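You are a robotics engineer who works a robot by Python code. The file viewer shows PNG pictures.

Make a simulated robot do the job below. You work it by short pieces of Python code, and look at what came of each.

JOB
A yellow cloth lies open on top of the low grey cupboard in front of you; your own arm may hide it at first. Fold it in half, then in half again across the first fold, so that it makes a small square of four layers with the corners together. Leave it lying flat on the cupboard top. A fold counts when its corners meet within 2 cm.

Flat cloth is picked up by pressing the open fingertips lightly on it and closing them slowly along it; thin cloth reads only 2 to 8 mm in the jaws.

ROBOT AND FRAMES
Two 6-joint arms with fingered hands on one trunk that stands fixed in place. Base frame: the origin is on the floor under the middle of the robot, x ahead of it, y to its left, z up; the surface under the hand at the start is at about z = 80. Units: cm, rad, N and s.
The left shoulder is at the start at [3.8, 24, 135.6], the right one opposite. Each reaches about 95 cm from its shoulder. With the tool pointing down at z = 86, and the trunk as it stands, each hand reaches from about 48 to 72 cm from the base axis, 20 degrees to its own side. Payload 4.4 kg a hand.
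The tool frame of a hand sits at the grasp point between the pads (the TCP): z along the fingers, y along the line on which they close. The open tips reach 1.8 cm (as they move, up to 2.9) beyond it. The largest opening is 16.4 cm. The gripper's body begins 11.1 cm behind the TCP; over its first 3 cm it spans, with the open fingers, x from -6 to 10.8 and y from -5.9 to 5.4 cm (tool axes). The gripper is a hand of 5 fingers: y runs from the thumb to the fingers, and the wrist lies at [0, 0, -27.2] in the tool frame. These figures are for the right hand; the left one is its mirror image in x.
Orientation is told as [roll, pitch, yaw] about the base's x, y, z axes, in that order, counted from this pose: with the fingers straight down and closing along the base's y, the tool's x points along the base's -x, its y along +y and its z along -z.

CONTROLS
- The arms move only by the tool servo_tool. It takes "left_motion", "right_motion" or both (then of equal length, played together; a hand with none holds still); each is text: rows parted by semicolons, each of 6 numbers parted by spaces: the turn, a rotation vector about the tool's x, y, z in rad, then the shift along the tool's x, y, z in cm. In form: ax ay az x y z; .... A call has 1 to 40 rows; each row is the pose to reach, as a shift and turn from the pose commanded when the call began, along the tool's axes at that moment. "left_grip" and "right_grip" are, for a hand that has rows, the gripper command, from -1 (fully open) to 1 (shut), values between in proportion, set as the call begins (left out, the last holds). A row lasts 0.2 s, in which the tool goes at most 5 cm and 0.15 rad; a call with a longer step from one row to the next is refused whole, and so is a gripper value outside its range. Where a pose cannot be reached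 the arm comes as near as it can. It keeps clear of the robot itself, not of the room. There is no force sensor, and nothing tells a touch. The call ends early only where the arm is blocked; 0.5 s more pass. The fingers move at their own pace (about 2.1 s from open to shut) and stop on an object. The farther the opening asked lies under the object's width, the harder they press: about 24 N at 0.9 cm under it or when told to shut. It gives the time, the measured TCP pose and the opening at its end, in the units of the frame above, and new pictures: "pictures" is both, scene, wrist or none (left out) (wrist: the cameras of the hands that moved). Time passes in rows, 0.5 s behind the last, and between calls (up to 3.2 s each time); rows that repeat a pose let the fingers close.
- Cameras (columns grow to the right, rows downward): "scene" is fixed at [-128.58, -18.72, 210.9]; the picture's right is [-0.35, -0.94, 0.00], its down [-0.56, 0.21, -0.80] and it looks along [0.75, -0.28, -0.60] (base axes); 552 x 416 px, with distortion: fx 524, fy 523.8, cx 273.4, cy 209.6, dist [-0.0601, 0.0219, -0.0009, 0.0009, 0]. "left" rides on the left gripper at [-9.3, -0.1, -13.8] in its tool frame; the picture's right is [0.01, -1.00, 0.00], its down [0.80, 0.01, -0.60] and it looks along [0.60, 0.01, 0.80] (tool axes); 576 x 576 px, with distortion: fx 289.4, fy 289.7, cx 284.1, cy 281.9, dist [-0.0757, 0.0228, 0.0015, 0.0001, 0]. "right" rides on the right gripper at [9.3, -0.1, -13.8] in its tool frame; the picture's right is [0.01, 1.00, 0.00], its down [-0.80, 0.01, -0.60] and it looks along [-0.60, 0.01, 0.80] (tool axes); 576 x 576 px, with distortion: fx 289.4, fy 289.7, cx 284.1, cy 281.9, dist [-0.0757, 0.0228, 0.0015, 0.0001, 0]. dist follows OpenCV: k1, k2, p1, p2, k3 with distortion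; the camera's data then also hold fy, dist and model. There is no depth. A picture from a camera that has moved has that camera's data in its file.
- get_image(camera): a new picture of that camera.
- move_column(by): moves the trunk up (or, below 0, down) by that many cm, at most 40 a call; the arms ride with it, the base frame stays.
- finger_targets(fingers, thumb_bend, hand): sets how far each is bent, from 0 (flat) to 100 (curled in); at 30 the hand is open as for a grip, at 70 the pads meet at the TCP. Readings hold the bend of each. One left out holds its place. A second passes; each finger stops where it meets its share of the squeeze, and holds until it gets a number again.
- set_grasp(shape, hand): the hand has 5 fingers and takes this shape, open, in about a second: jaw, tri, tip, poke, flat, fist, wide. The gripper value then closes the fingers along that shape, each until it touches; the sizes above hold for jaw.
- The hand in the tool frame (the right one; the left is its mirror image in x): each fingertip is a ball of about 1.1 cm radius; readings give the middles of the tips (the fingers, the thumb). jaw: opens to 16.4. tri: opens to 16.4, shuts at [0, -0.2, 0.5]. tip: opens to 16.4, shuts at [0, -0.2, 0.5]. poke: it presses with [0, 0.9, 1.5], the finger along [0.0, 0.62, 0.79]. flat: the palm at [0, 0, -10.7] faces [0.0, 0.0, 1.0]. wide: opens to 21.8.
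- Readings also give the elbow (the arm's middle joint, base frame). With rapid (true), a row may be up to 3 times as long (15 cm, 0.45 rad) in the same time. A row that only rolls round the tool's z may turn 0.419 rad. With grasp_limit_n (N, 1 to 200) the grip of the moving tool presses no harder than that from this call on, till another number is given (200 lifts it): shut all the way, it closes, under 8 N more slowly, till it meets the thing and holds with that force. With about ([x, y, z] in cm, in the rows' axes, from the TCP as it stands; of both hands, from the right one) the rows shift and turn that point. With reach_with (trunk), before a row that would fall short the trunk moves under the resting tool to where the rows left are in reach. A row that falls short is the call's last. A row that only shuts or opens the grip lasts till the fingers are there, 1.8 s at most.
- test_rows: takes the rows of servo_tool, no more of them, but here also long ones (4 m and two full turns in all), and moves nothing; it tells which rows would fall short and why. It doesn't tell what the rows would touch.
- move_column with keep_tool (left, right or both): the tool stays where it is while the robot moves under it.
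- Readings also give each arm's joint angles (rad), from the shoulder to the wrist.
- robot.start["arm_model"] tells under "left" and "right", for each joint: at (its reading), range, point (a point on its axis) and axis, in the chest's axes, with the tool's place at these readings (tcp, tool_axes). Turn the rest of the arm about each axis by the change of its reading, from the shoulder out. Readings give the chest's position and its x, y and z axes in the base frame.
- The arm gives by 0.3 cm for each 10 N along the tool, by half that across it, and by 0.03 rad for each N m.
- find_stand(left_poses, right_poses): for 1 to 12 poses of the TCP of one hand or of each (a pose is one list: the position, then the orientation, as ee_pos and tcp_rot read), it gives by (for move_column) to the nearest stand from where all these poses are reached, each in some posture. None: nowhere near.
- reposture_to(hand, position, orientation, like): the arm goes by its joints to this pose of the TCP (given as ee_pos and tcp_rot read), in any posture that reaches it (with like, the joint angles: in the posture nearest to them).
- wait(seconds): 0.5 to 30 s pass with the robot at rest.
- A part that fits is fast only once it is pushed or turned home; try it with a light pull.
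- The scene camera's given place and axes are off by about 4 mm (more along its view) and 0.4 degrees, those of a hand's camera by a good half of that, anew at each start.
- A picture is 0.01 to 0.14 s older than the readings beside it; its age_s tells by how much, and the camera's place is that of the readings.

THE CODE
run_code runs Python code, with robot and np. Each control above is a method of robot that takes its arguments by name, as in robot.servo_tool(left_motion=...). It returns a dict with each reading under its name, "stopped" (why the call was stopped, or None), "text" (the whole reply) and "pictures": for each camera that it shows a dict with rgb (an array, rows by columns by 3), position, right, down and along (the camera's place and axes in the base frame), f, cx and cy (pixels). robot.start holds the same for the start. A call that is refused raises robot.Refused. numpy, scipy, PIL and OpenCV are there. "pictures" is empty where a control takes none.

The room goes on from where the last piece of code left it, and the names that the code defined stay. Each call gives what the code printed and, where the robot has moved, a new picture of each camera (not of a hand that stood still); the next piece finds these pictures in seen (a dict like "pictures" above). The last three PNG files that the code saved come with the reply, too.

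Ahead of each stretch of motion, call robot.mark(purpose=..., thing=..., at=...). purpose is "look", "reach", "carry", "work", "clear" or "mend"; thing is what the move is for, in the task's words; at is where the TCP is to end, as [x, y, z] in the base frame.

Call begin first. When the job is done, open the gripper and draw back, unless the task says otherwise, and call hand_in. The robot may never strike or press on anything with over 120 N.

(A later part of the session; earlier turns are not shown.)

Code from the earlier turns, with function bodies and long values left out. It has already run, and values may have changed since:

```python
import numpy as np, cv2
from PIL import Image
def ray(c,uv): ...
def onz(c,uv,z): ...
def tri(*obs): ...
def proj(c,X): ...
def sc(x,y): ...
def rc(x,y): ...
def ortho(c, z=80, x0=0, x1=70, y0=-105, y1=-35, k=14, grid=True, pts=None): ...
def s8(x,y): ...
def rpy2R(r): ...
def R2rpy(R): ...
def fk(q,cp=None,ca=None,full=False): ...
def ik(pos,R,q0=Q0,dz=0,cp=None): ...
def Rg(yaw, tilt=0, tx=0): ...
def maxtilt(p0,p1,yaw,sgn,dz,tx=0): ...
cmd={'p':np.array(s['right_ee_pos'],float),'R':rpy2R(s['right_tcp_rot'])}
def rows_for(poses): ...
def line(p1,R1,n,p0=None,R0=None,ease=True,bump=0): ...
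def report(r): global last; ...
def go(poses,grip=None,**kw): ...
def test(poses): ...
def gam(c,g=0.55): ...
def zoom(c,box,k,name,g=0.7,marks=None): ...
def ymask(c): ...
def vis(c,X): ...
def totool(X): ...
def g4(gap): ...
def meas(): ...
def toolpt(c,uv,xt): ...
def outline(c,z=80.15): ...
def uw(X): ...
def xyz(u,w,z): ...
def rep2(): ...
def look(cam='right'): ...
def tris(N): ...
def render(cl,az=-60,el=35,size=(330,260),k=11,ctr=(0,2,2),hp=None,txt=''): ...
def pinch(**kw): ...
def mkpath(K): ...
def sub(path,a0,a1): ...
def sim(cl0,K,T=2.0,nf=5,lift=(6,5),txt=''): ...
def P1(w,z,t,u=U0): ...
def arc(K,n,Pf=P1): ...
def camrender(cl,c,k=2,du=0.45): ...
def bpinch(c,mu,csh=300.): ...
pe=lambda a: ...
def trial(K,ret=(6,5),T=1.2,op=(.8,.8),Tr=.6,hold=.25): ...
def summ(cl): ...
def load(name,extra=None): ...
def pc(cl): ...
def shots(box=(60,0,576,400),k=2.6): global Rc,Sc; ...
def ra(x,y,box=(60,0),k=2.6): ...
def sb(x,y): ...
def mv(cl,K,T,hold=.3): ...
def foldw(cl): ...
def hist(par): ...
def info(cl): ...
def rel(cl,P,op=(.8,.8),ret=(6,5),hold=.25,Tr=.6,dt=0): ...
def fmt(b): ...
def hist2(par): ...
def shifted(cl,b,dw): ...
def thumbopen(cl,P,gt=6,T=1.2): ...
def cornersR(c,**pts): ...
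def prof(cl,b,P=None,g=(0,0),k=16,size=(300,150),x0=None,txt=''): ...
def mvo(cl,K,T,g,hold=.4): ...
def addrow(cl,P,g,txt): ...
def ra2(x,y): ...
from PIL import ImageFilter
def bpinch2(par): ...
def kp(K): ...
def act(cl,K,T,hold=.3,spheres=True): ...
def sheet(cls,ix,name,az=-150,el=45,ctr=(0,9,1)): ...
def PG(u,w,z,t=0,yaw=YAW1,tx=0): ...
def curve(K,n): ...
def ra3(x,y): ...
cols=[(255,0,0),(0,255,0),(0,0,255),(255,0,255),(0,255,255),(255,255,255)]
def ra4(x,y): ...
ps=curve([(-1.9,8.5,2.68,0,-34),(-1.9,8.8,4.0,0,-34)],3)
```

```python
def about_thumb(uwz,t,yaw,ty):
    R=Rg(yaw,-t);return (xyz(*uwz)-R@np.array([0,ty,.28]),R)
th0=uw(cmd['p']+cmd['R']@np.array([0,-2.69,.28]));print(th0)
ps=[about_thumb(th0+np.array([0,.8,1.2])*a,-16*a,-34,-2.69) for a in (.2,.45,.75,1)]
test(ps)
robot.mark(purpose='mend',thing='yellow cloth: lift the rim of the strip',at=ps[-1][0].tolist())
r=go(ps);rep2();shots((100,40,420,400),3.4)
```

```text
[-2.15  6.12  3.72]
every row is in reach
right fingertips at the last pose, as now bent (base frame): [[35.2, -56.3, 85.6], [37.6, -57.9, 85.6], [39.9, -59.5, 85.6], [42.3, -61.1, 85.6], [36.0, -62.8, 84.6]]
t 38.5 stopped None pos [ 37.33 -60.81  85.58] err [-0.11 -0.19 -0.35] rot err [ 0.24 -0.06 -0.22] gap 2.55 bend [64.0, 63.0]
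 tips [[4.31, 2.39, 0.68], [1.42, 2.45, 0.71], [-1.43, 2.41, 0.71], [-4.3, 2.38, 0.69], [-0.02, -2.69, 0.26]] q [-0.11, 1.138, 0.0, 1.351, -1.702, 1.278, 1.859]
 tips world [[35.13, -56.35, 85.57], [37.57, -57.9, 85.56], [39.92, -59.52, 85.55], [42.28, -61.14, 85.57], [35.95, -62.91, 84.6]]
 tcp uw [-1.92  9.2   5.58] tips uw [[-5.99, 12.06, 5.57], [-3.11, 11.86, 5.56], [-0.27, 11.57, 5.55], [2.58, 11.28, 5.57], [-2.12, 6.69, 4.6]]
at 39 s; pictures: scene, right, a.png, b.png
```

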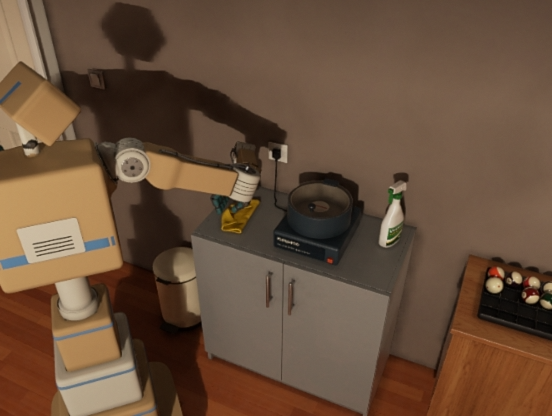

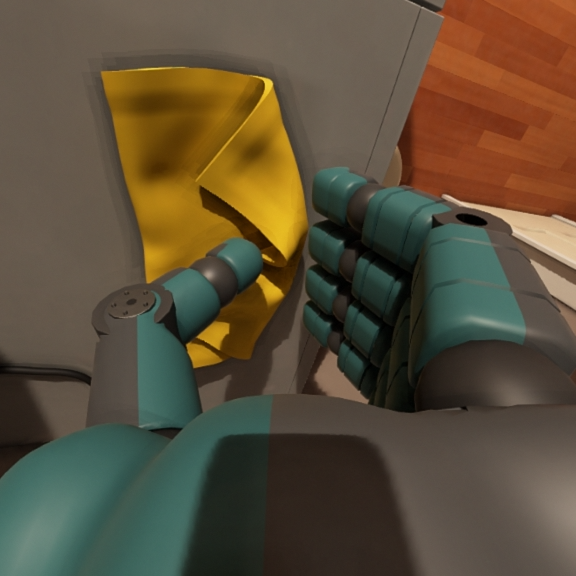

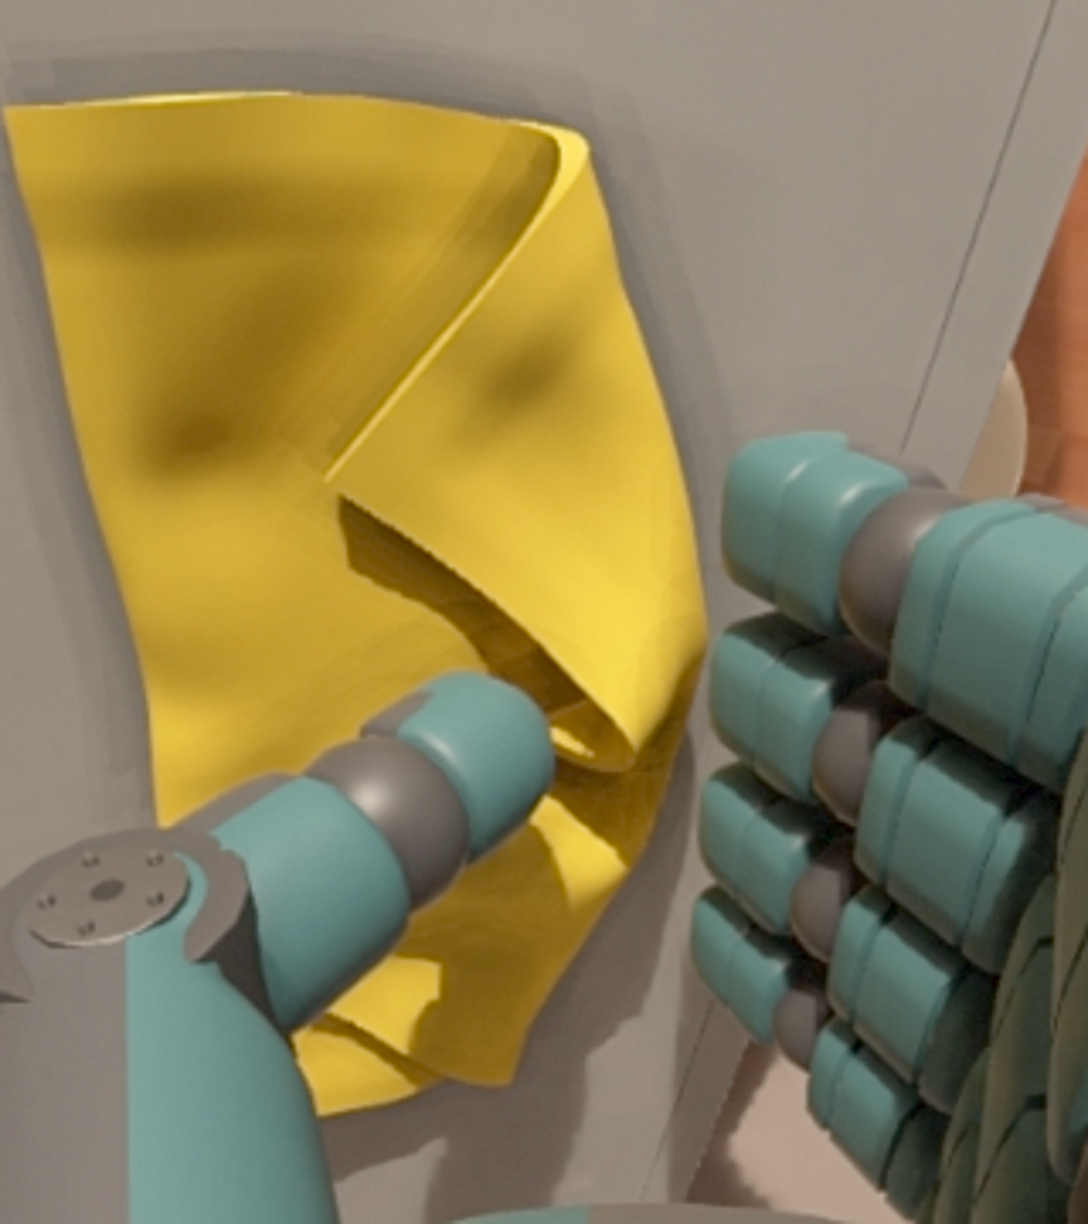

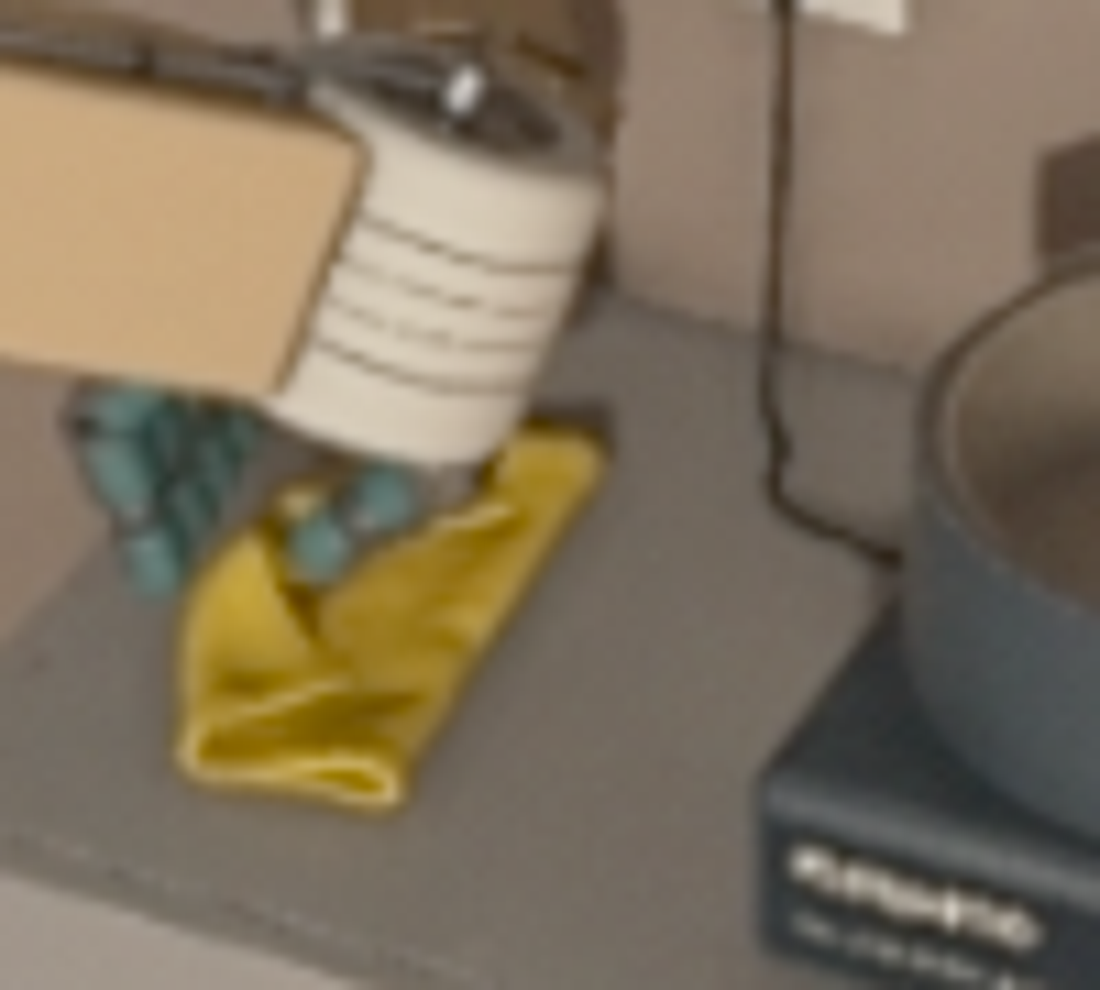

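```python
R16,S16=Rc,Sc
Ss=[look('scene')['pictures']['scene']['rgb'].astype(float) for _ in range(6)];Sa=dict(S16,rgb=np.mean(Ss,0).astype(np.uint8))
# correct the scene camera by the thumb tip and the first fingertip
p,R=meas();tt=[p+R@np.array(last['right_fingertips'][i]) for i in (0,4)]
print([ (proj(Sa,X)[0]+.5-[205,160])*11 for X in tt])
def epi(Rv,pts,conv,Sa,box=(214,190,264,240),k=22,zs=(1,2,3,4,5),off=(.5,.8)):
    im=np.array(Image.fromarray(gam(Sa,.7)).crop(box).resize(((box[2]-box[0])*k,(box[3]-box[1])*k),Image.LANCZOS).filter(ImageFilter.UnsharpMask(22,120,0)))
    for p_,col in zip(pts,cols*3):
        for z in zs:
            X=onz(Rv,conv(*p_),80+z);q=proj(Sa,X)[0]+off;q=(int((q[0]+.5-box[0])*k),int((q[1]+.5-box[1])*k));cv2.circle(im,q,3,col,-1);cv2.putText(im,str(z),(q[0]+4,q[1]),0,.45,col,1)
        print(p_,[uw(onz(Rv,conv(*p_),80+z)).round(1).tolist() for z in zs])
    return im
Image.fromarray(epi(R16,[(325,478),(470,580),(570,675),(635,752),(708,640),(635,865)],ra4,Sa)).save('a.png')
zoom(R16,(180,150,330,340),7,'b.png',.8)
```

```text
[array([151.07, 566.4 ]), array([319.38, 537.35])]
(325, 478) [[-6.3, 5.3, 1.0], [-6.6, 5.4, 2.0], [-6.9, 5.4, 3.0], [-7.2, 5.5, 4.0], [-7.5, 5.5, 5.0]]
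(470, 580) [[-4.0, 7.5, 1.0], [-4.4, 7.4, 2.0], [-4.8, 7.3, 3.0], [-5.3, 7.2, 4.0], [-5.7, 7.2, 5.0]]
(570, 675) [[-1.5, 9.2, 1.0], [-2.1, 9.0, 2.0], [-2.6, 8.8, 3.0], [-3.2, 8.6, 4.0], [-3.8, 8.5, 5.0]]
(635, 752) [[0.8, 10.4, 1.0], [0.1, 10.2, 2.0], [-0.6, 9.9, 3.0], [-1.3, 9.7, 4.0], [-2.0, 9.4, 5.0]]
(708, 640) [[-1.7, 12.2, 1.0], [-2.2, 11.9, 2.0], [-2.8, 11.5, 3.0], [-3.3, 11.2, 4.0], [-3.9, 10.8, 5.0]]
(635, 865) [[4.0, 10.2, 1.0], [3.1, 9.9, 2.0], [2.3, 9.7, 3.0], [1.4, 9.5, 4.0], [0.5, 9.3, 5.0]]
at 39 s; pictures: a.png, b.png
```

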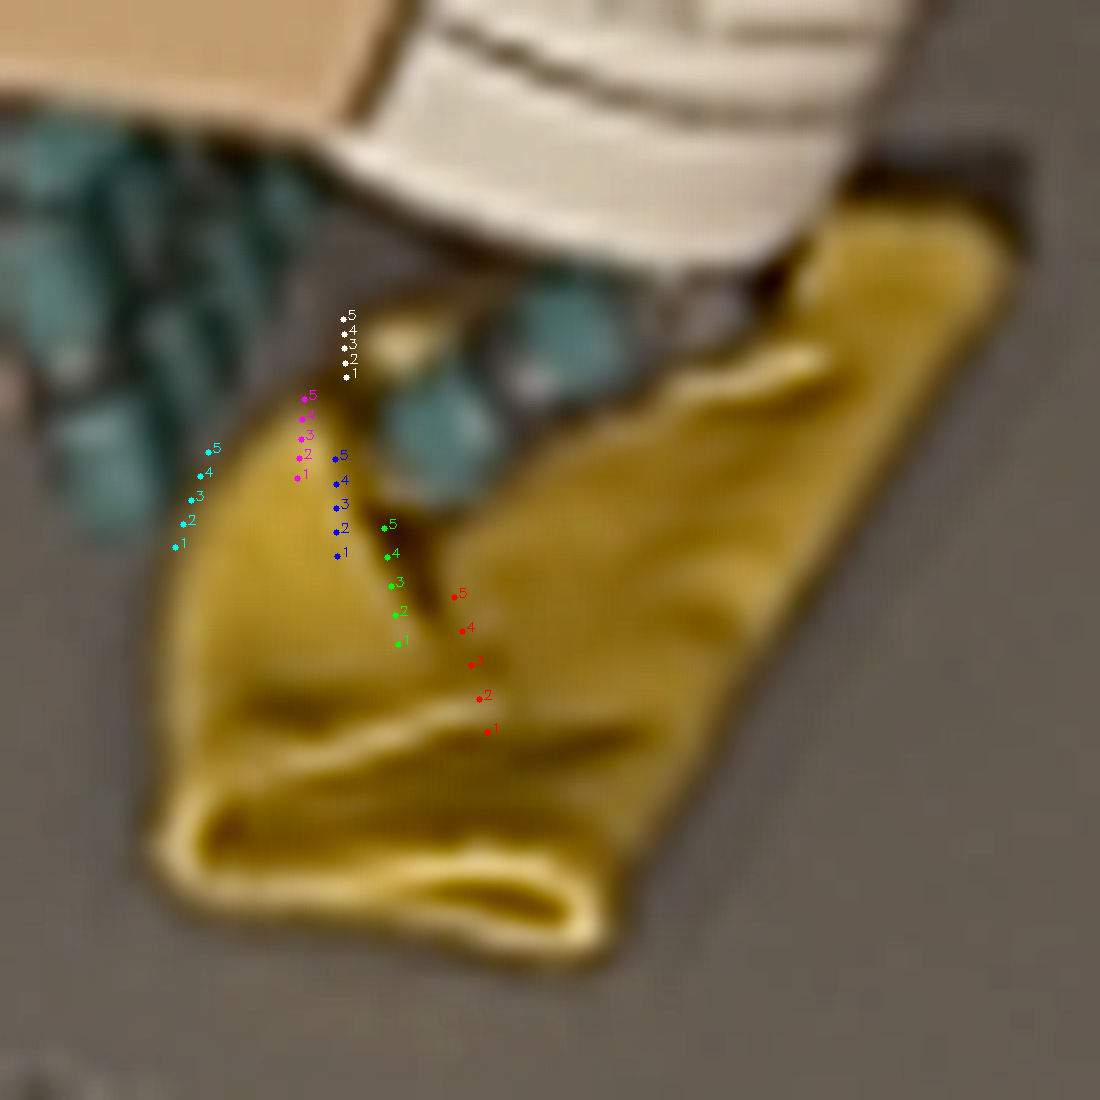

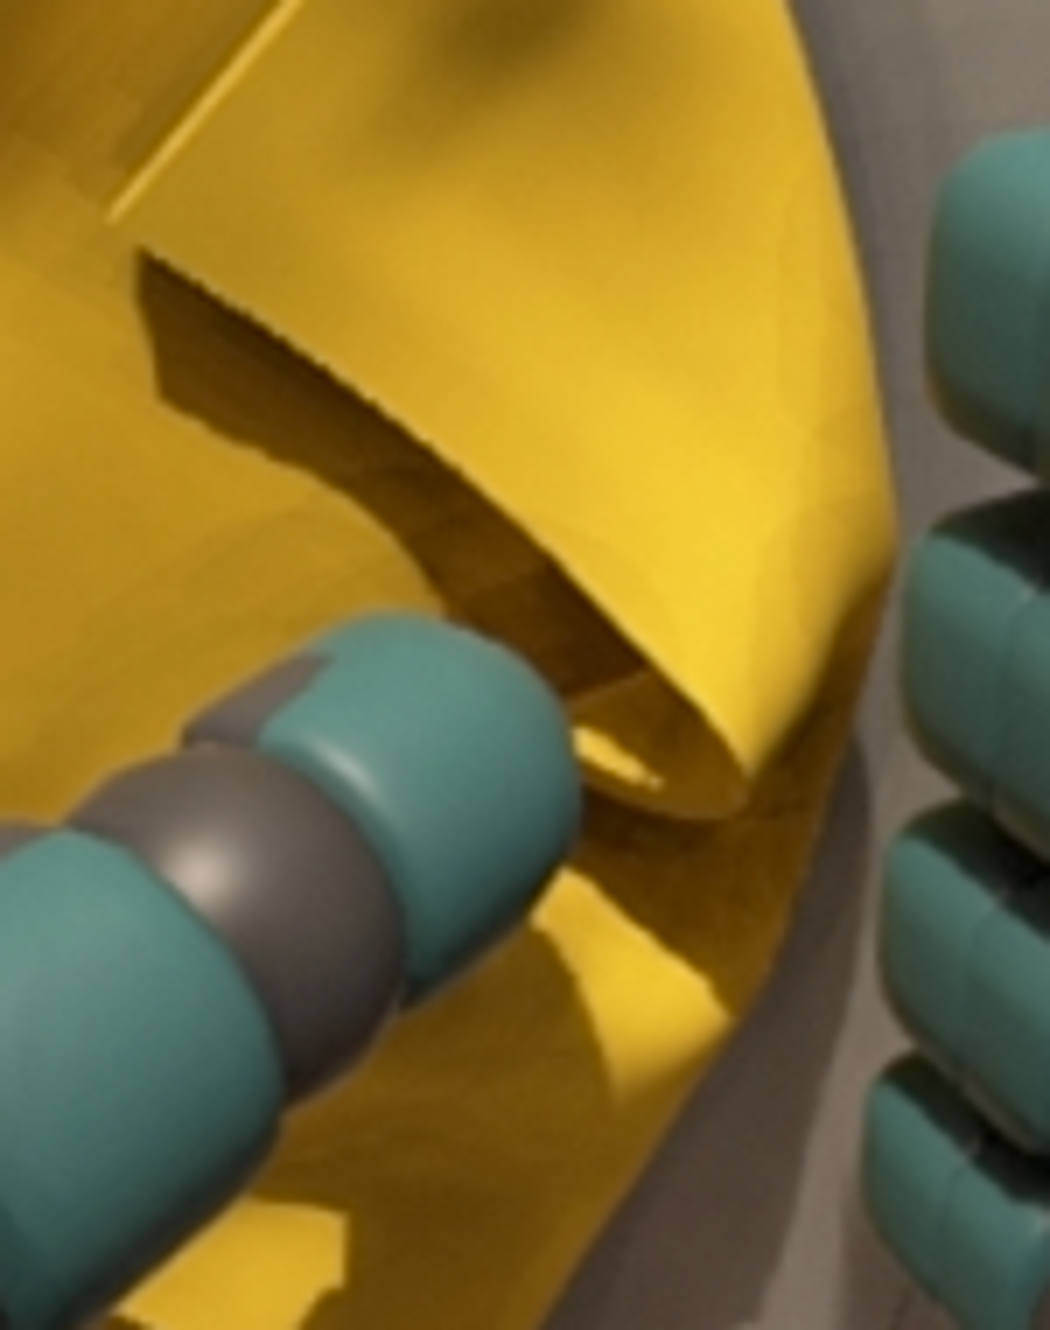

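```python
def ty_of(gap): return -(gap/2+1.36)
YW=-36
# thumb centre targets as measured; the arm reads about 0.3 low and 0.1 short here
OFF=np.array([.05,.12,.3])
a=about_thumb(np.array([-2.9,5.9,4.2])+OFF,-10,YW,ty_of(5));b=about_thumb(np.array([-3.0,6.0,2.35])+OFF,-8,YW,ty_of(5))
ps=line(*a,3)+line(*b,3,p0=a[0],R0=a[1])
robot.mark(purpose='mend',thing='yellow cloth: thumb under the hood of the strip',at=ps[-1][0].tolist())
r=go(ps,grip=g4(5),grasp_limit_n=12);rep2()
c=about_thumb(np.array([-2.6,9.6,2.25])+OFF,-6,YW,ty_of(1.2))
r=go(line(*c,6),grip=g4(1.2),grasp_limit_n=7);rep2()
```

```text
t 40.0 stopped None pos [ 37.19 -60.09  83.1 ] err [ 0.01 -0.14 -0.36] rot err [ 0.04 -0.27 -0.11] gap 4.98 bend [58.0, 58.0]
 tips [[4.32, 3.59, 0.71], [1.48, 3.64, 0.65], [-1.39, 3.56, 0.69], [-4.26, 3.61, 0.72], [-0.03, -3.91, 0.31]] q [-0.077, 1.049, 0.0, 1.414, -1.953, 1.344, 2.012]
 tips world [[35.84, -54.6, 82.87], [38.16, -56.23, 82.95], [40.44, -57.97, 82.92], [42.8, -59.61, 82.91], [34.97, -63.21, 82.25]]
 tcp uw [-2.39  9.76  3.1 ] tips uw [[-6.22, 13.93, 2.87], [-3.39, 13.61, 2.95], [-0.56, 13.18, 2.92], [2.3, 12.87, 2.91], [-2.84, 5.96, 2.25]]
t 41.7 stopped None pos [ 38.02 -58.79  82.71] err [-0.14 -0.29 -0.32] rot err [-0.25 -0.44 -0.24] gap 1.18 bend [68.0, 67.0]
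 tips [[4.32, 1.49, 0.61], [1.43, 1.47, 0.59], [-1.41, 1.52, 0.59], [-4.28, 1.51, 0.56], [-0.06, -1.73, 0.26]] q [-0.044, 1.002, 0.0, 1.438, -2.04, 1.389, 2.058]
 tips world [[35.43, -55.01, 82.23], [37.76, -56.72, 82.27], [40.09, -58.34, 82.3], [42.41, -60.03, 82.35], [37.08, -60.2, 82.26]]
 tcp uw [-2.29 11.3   2.71] tips uw [[-6.38, 13.37, 2.23], [-3.51, 12.99, 2.27], [-0.69, 12.69, 2.3], [2.16, 12.32, 2.35], [-2.43, 9.61, 2.26]]
at 42 s; pictures: scene, right
```

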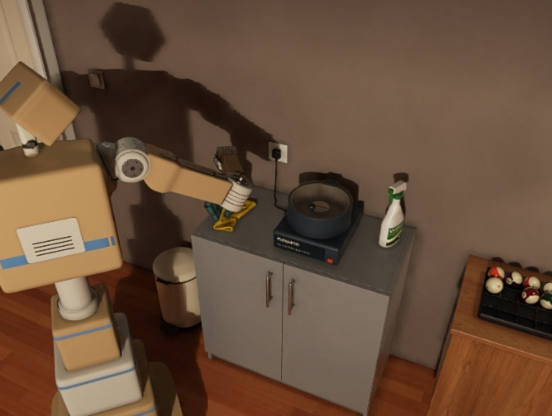

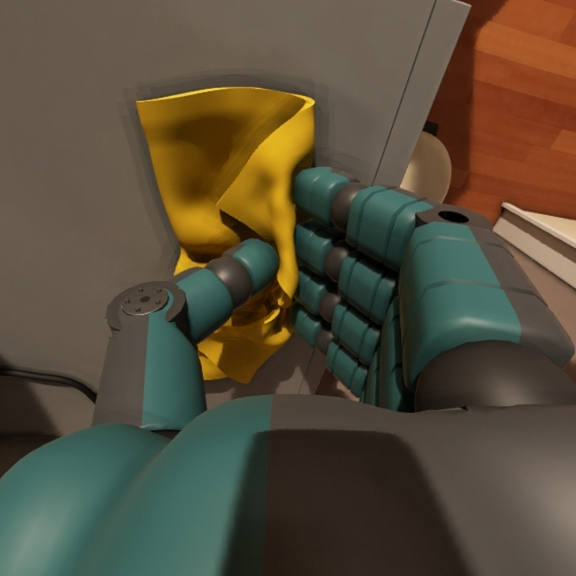

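```python
shots((100,40,420,400),3.4)
```

```text
at 42 s; pictures: a.png, b.png
```

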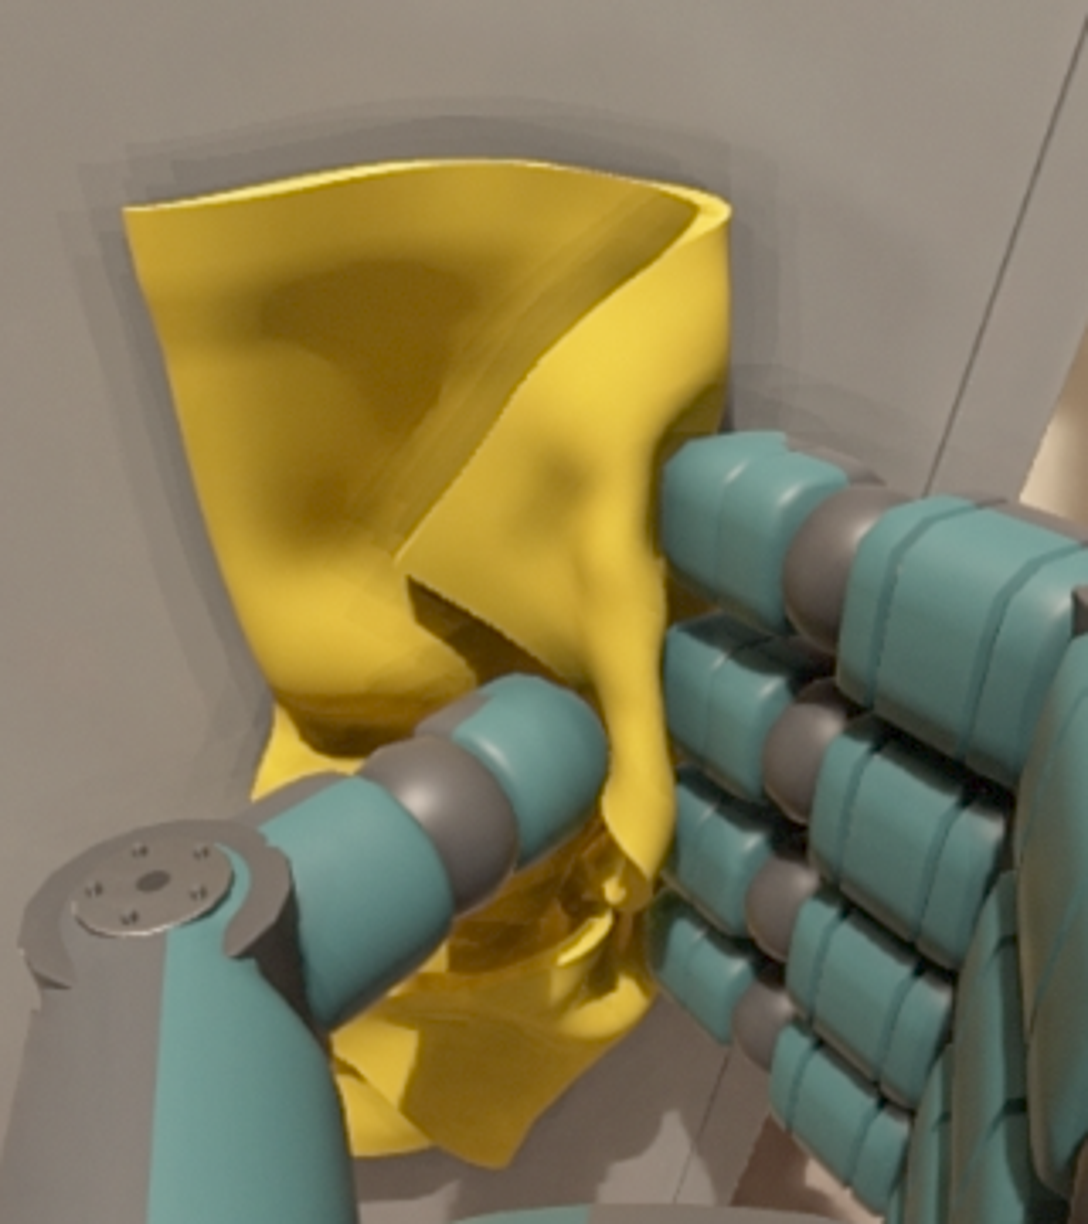

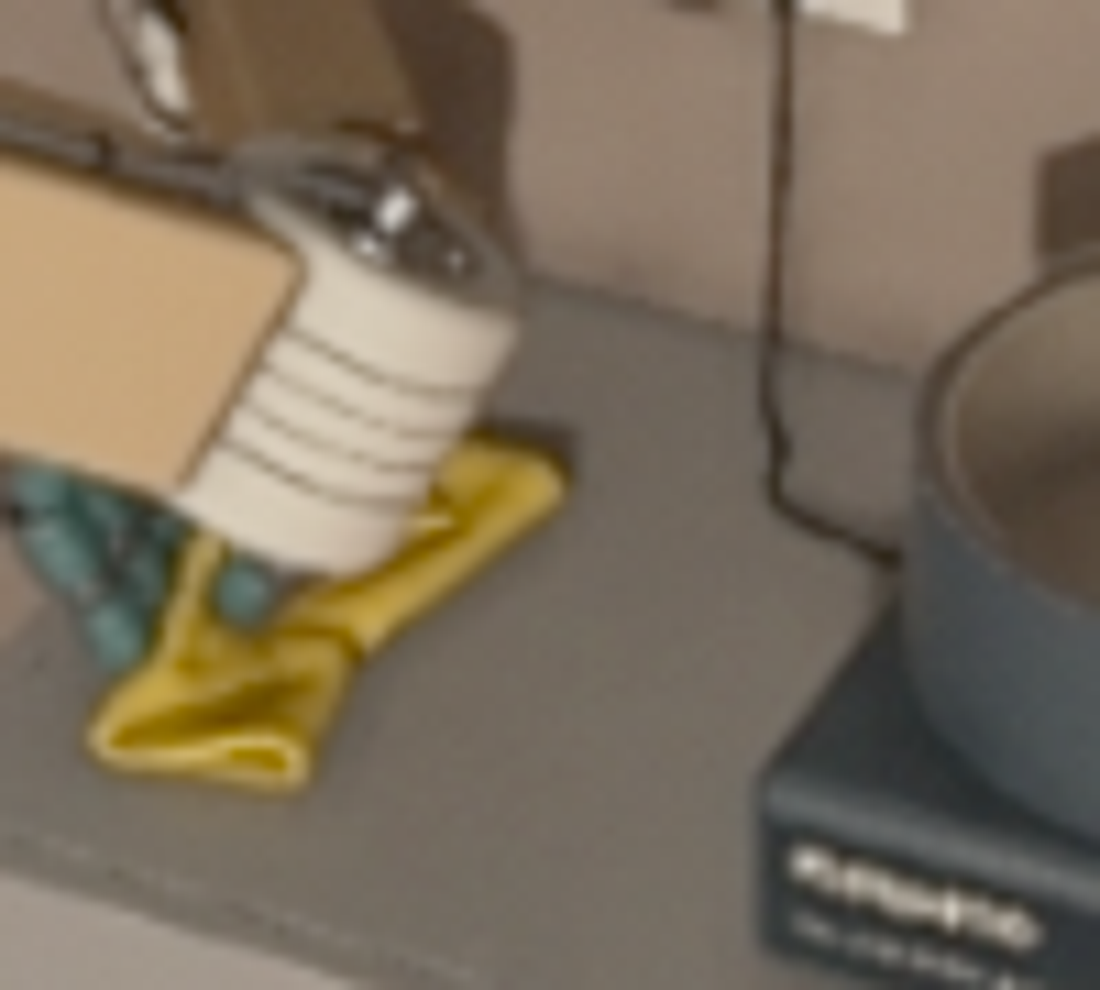

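```python
c=about_thumb(np.array([-2.5,9.6,4.3])+OFF,-6,YW,ty_of(1.2))
robot.mark(purpose='mend',thing='yellow cloth: lift the ridge of the strip',at=c[0].tolist())
r=go(line(*c,4));rep2()
```

```text
t 42.8 stopped None pos [ 38.18 -58.68  84.81] err [-0.07 -0.14 -0.27] rot err [ 0.04 -0.44 -0.24] gap 1.19 bend [68.0, 67.0]
 tips [[4.32, 1.49, 0.61], [1.43, 1.47, 0.59], [-1.41, 1.52, 0.59], [-4.28, 1.51, 0.56], [0.0, -1.82, 0.32]] q [-0.049, 1.045, 0.0, 1.482, -2.005, 1.412, 2.093]
 tips world [[35.58, -54.9, 84.32], [37.91, -56.61, 84.36], [40.25, -58.23, 84.39], [42.57, -59.92, 84.44], [37.14, -60.12, 84.3]]
 tcp uw [-2.2  11.47  4.81] tips uw [[-6.29, 13.54, 4.32], [-3.43, 13.16, 4.36], [-0.6, 12.86, 4.39], [2.24, 12.49, 4.44], [-2.42, 9.71, 4.3]]
at 43 s; pictures: scene, right
```

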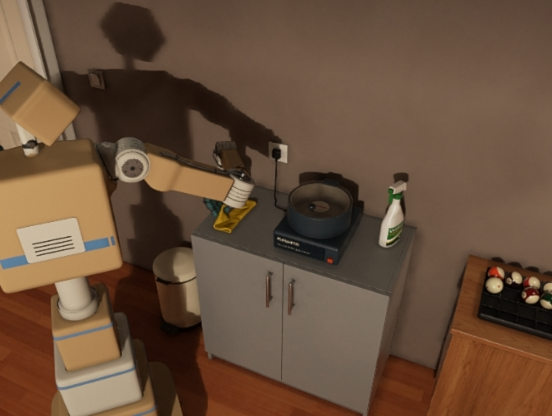

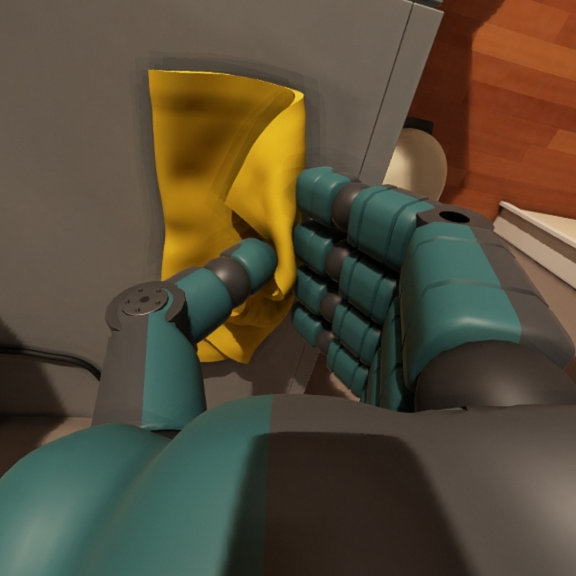

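```python
shots((100,40,420,400),3.4)
```

```text
at 43 s; pictures: a.png, b.png
```

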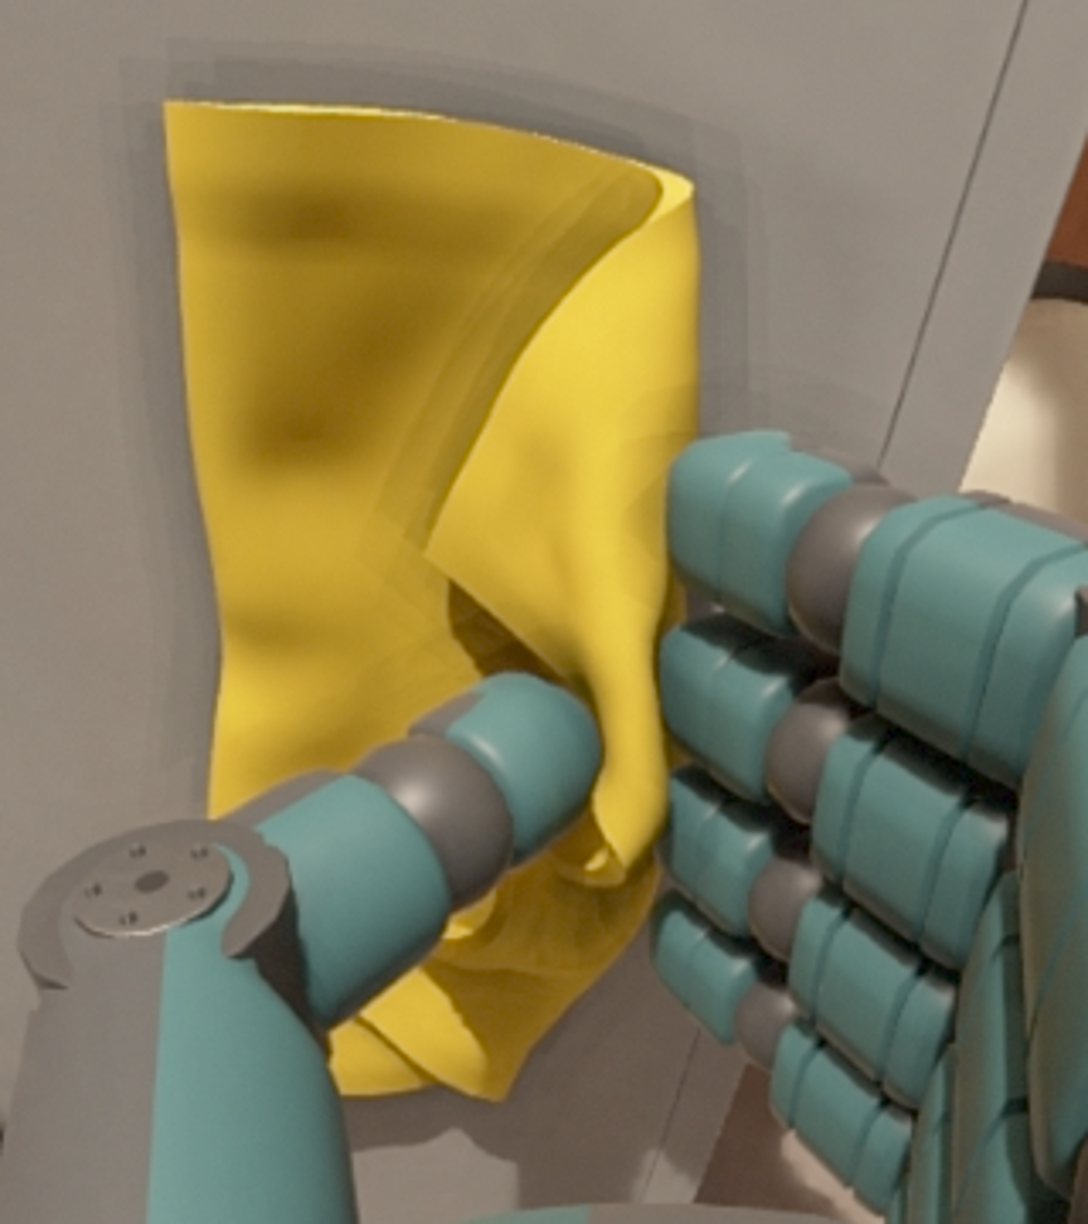

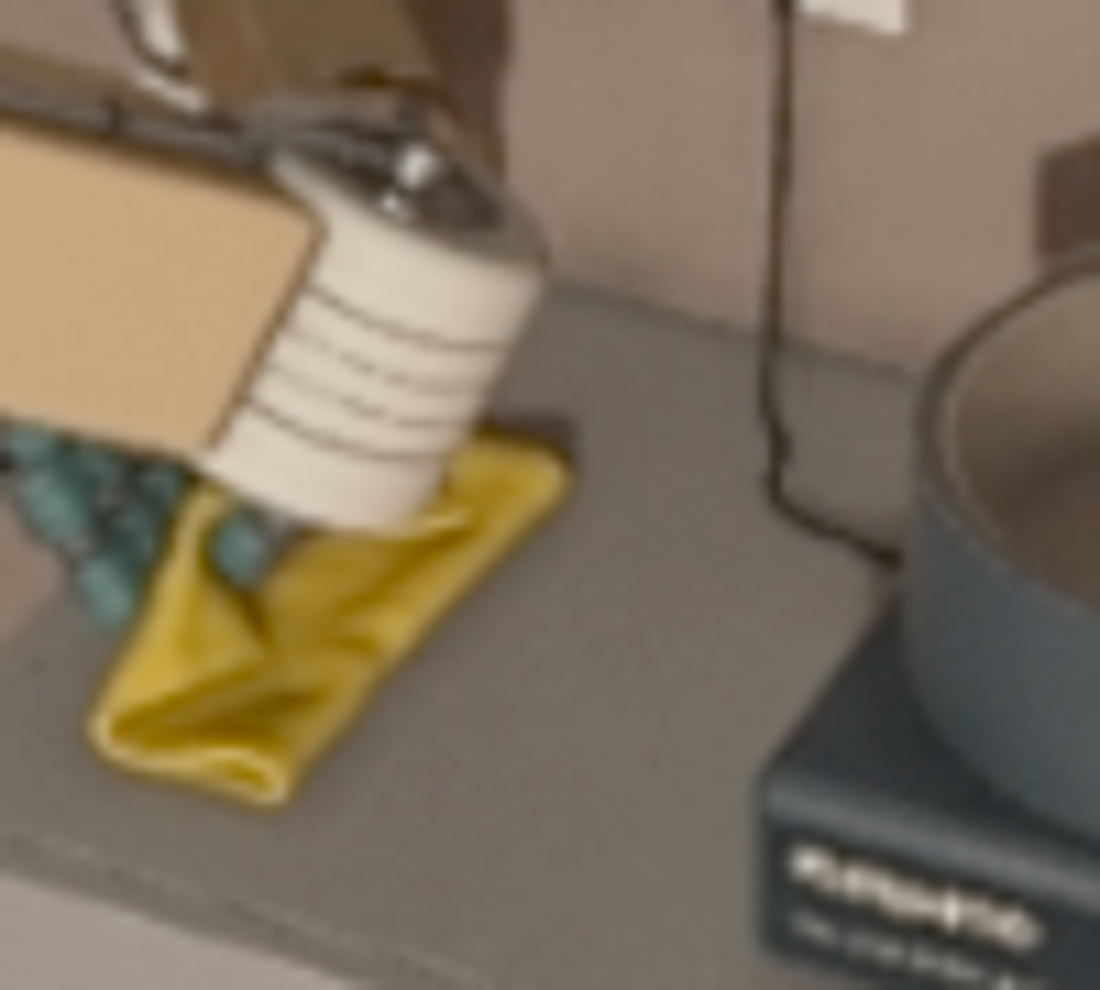

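```python
u0=uw(cmd['p']);print(u0)
ps=curve([(*u0,-6,YW),(-2.0,11.6,7.5,2,-40),(-1.8,12.0,9.8,12,-44)],6)
test(ps)
robot.mark(purpose='mend',thing='yellow cloth: lift the upper half',at=ps[-1][0].tolist())
r=go([(cmd['p'].copy(),cmd['R'])]+ps,grip=g4(0.3),grasp_limit_n=7);rep2();shots((100,40,420,400),3.4)
```

```text
[-2.21 11.62  5.08]
every row is in reach
right fingertips at the last pose, as now bent (base frame): [[36.5, -54.5, 88.6], [38.6, -56.5, 88.6], [40.6, -58.5, 88.6], [42.7, -60.5, 88.7], [37.4, -59.9, 89.6]]
t 44.7 stopped None pos [ 38.69 -58.57  89.66] err [-0.09 -0.16 -0.14] rot err [ 0.03 -0.64 -0.27] gap 0.6 bend [70.0, 68.0]
 tips [[4.28, 1.25, 0.6], [1.39, 1.12, 0.58], [-1.37, 1.16, 0.54], [-4.34, 1.2, 0.54], [-0.06, -1.55, 0.19]] q [0.131, 0.942, 0.0, 1.564, -2.358, 1.824, 2.337]
 tips world [[36.35, -54.83, 88.77], [38.36, -56.91, 88.85], [40.39, -58.78, 88.9], [42.57, -60.8, 88.93], [37.66, -59.74, 89.8]]
 tcp uw [-1.81 11.81  9.66] tips uw [[-5.65, 13.97, 8.77], [-2.89, 13.11, 8.85], [-0.21, 12.45, 8.9], [2.67, 11.72, 8.93], [-2.15, 10.3, 9.8]]
at 45 s; pictures: scene, right, a.png, b.png
```

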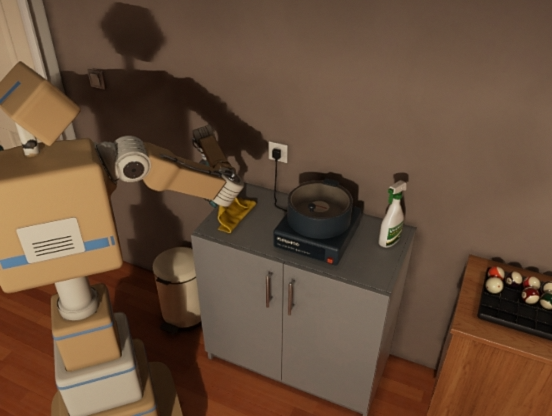

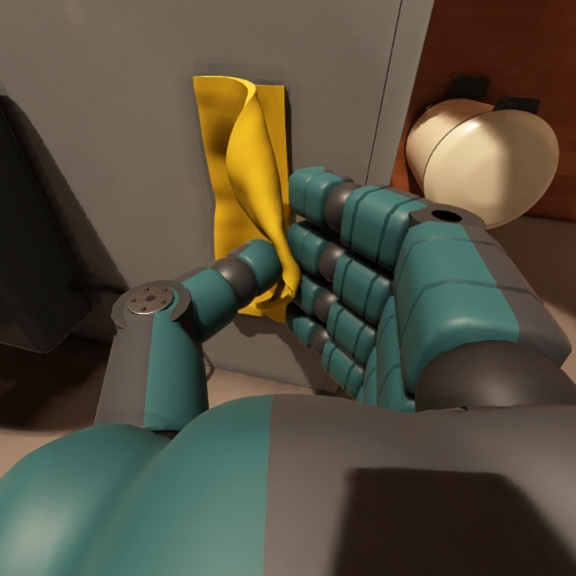

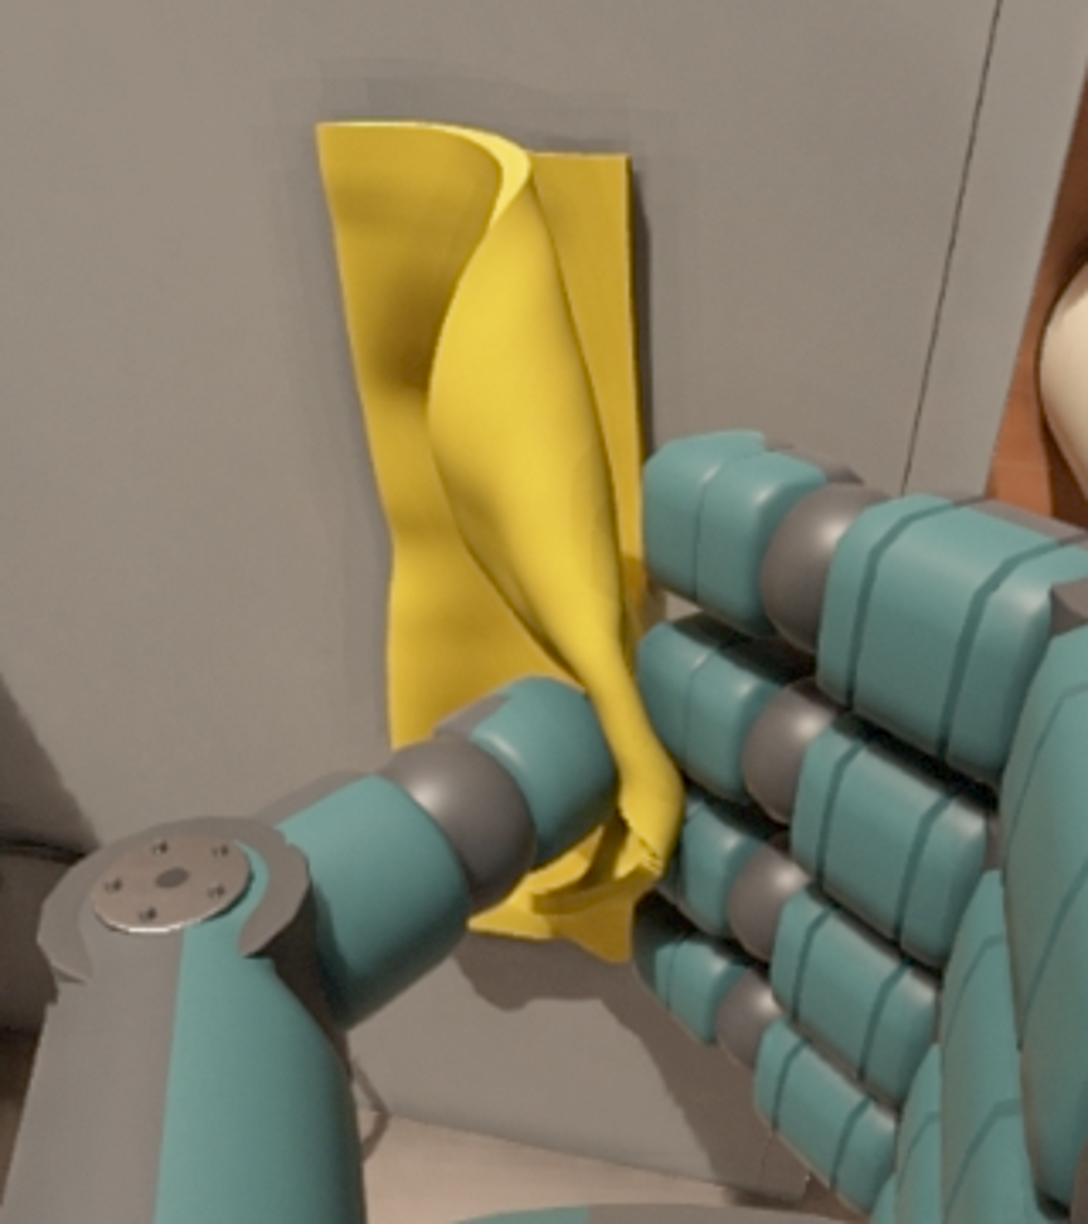

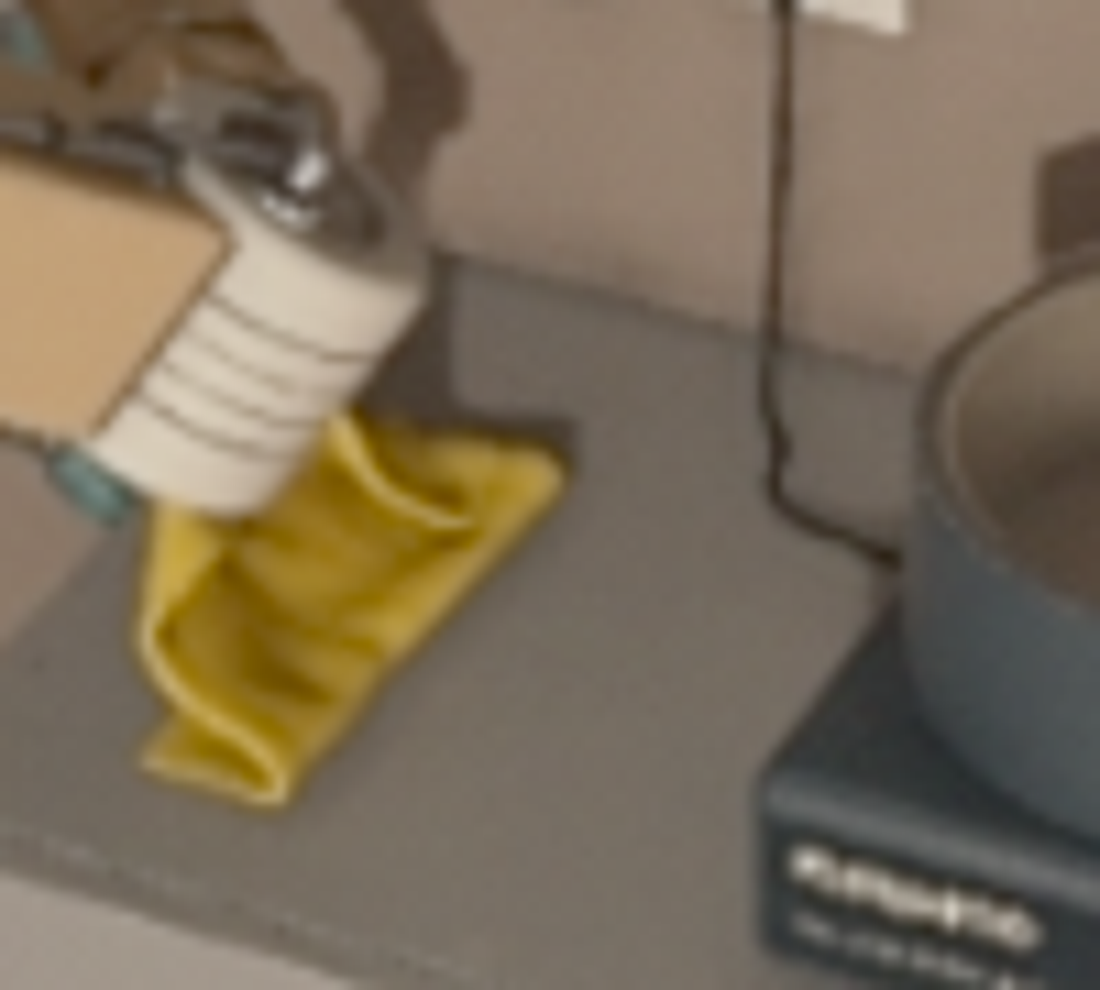

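```python
ps=curve([(-1.8,12.0,9.8,12,-44),(-1.5,13.2,9.8,12,-44),(-1.3,14,11,10,-44)],5)
robot.mark(purpose='mend',thing='yellow cloth: let the upper half fall open',at=ps[-1][0].tolist())
r=go(ps,grip=g4(8),grasp_limit_n=15);rep2()
```

```text
t 46.3 stopped None pos [ 40.02 -57.09  90.7 ] err [-0.16 -0.19 -0.3 ] rot err [ 0.2  -0.45  0.08] gap 7.93 bend [50.0, 51.0]
 tips [[4.34, 5.15, 0.68], [1.46, 5.06, 0.67], [-1.35, 5.12, 0.7], [-4.31, 5.09, 0.68], [-0.02, -5.37, 0.42]] q [0.157, 0.941, 0.0, 1.587, -2.33, 1.843, 2.372]
 tips world [[40.34, -50.52, 89.08], [42.36, -52.59, 89.13], [44.41, -54.5, 89.12], [46.53, -56.58, 89.16], [36.31, -60.96, 91.24]]
 tcp uw [-1.35 13.75 10.7 ] tips uw [[-4.22, 19.67, 9.08], [-1.46, 18.82, 9.13], [1.26, 18.13, 9.12], [4.11, 17.33, 9.16], [-2.75, 8.58, 11.24]]
at 46 s; pictures: scene, right
```

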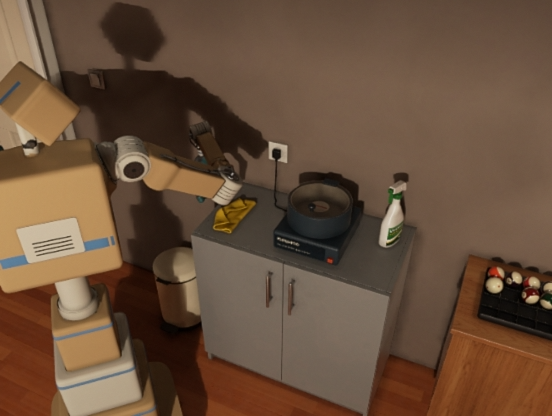

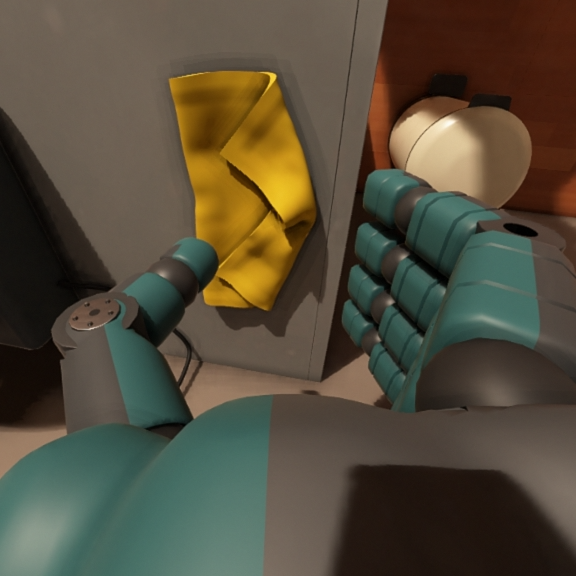

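```python
shots((100,40,420,400),3.4)
```

```text
at 46 s; pictures: a.png, b.png
```

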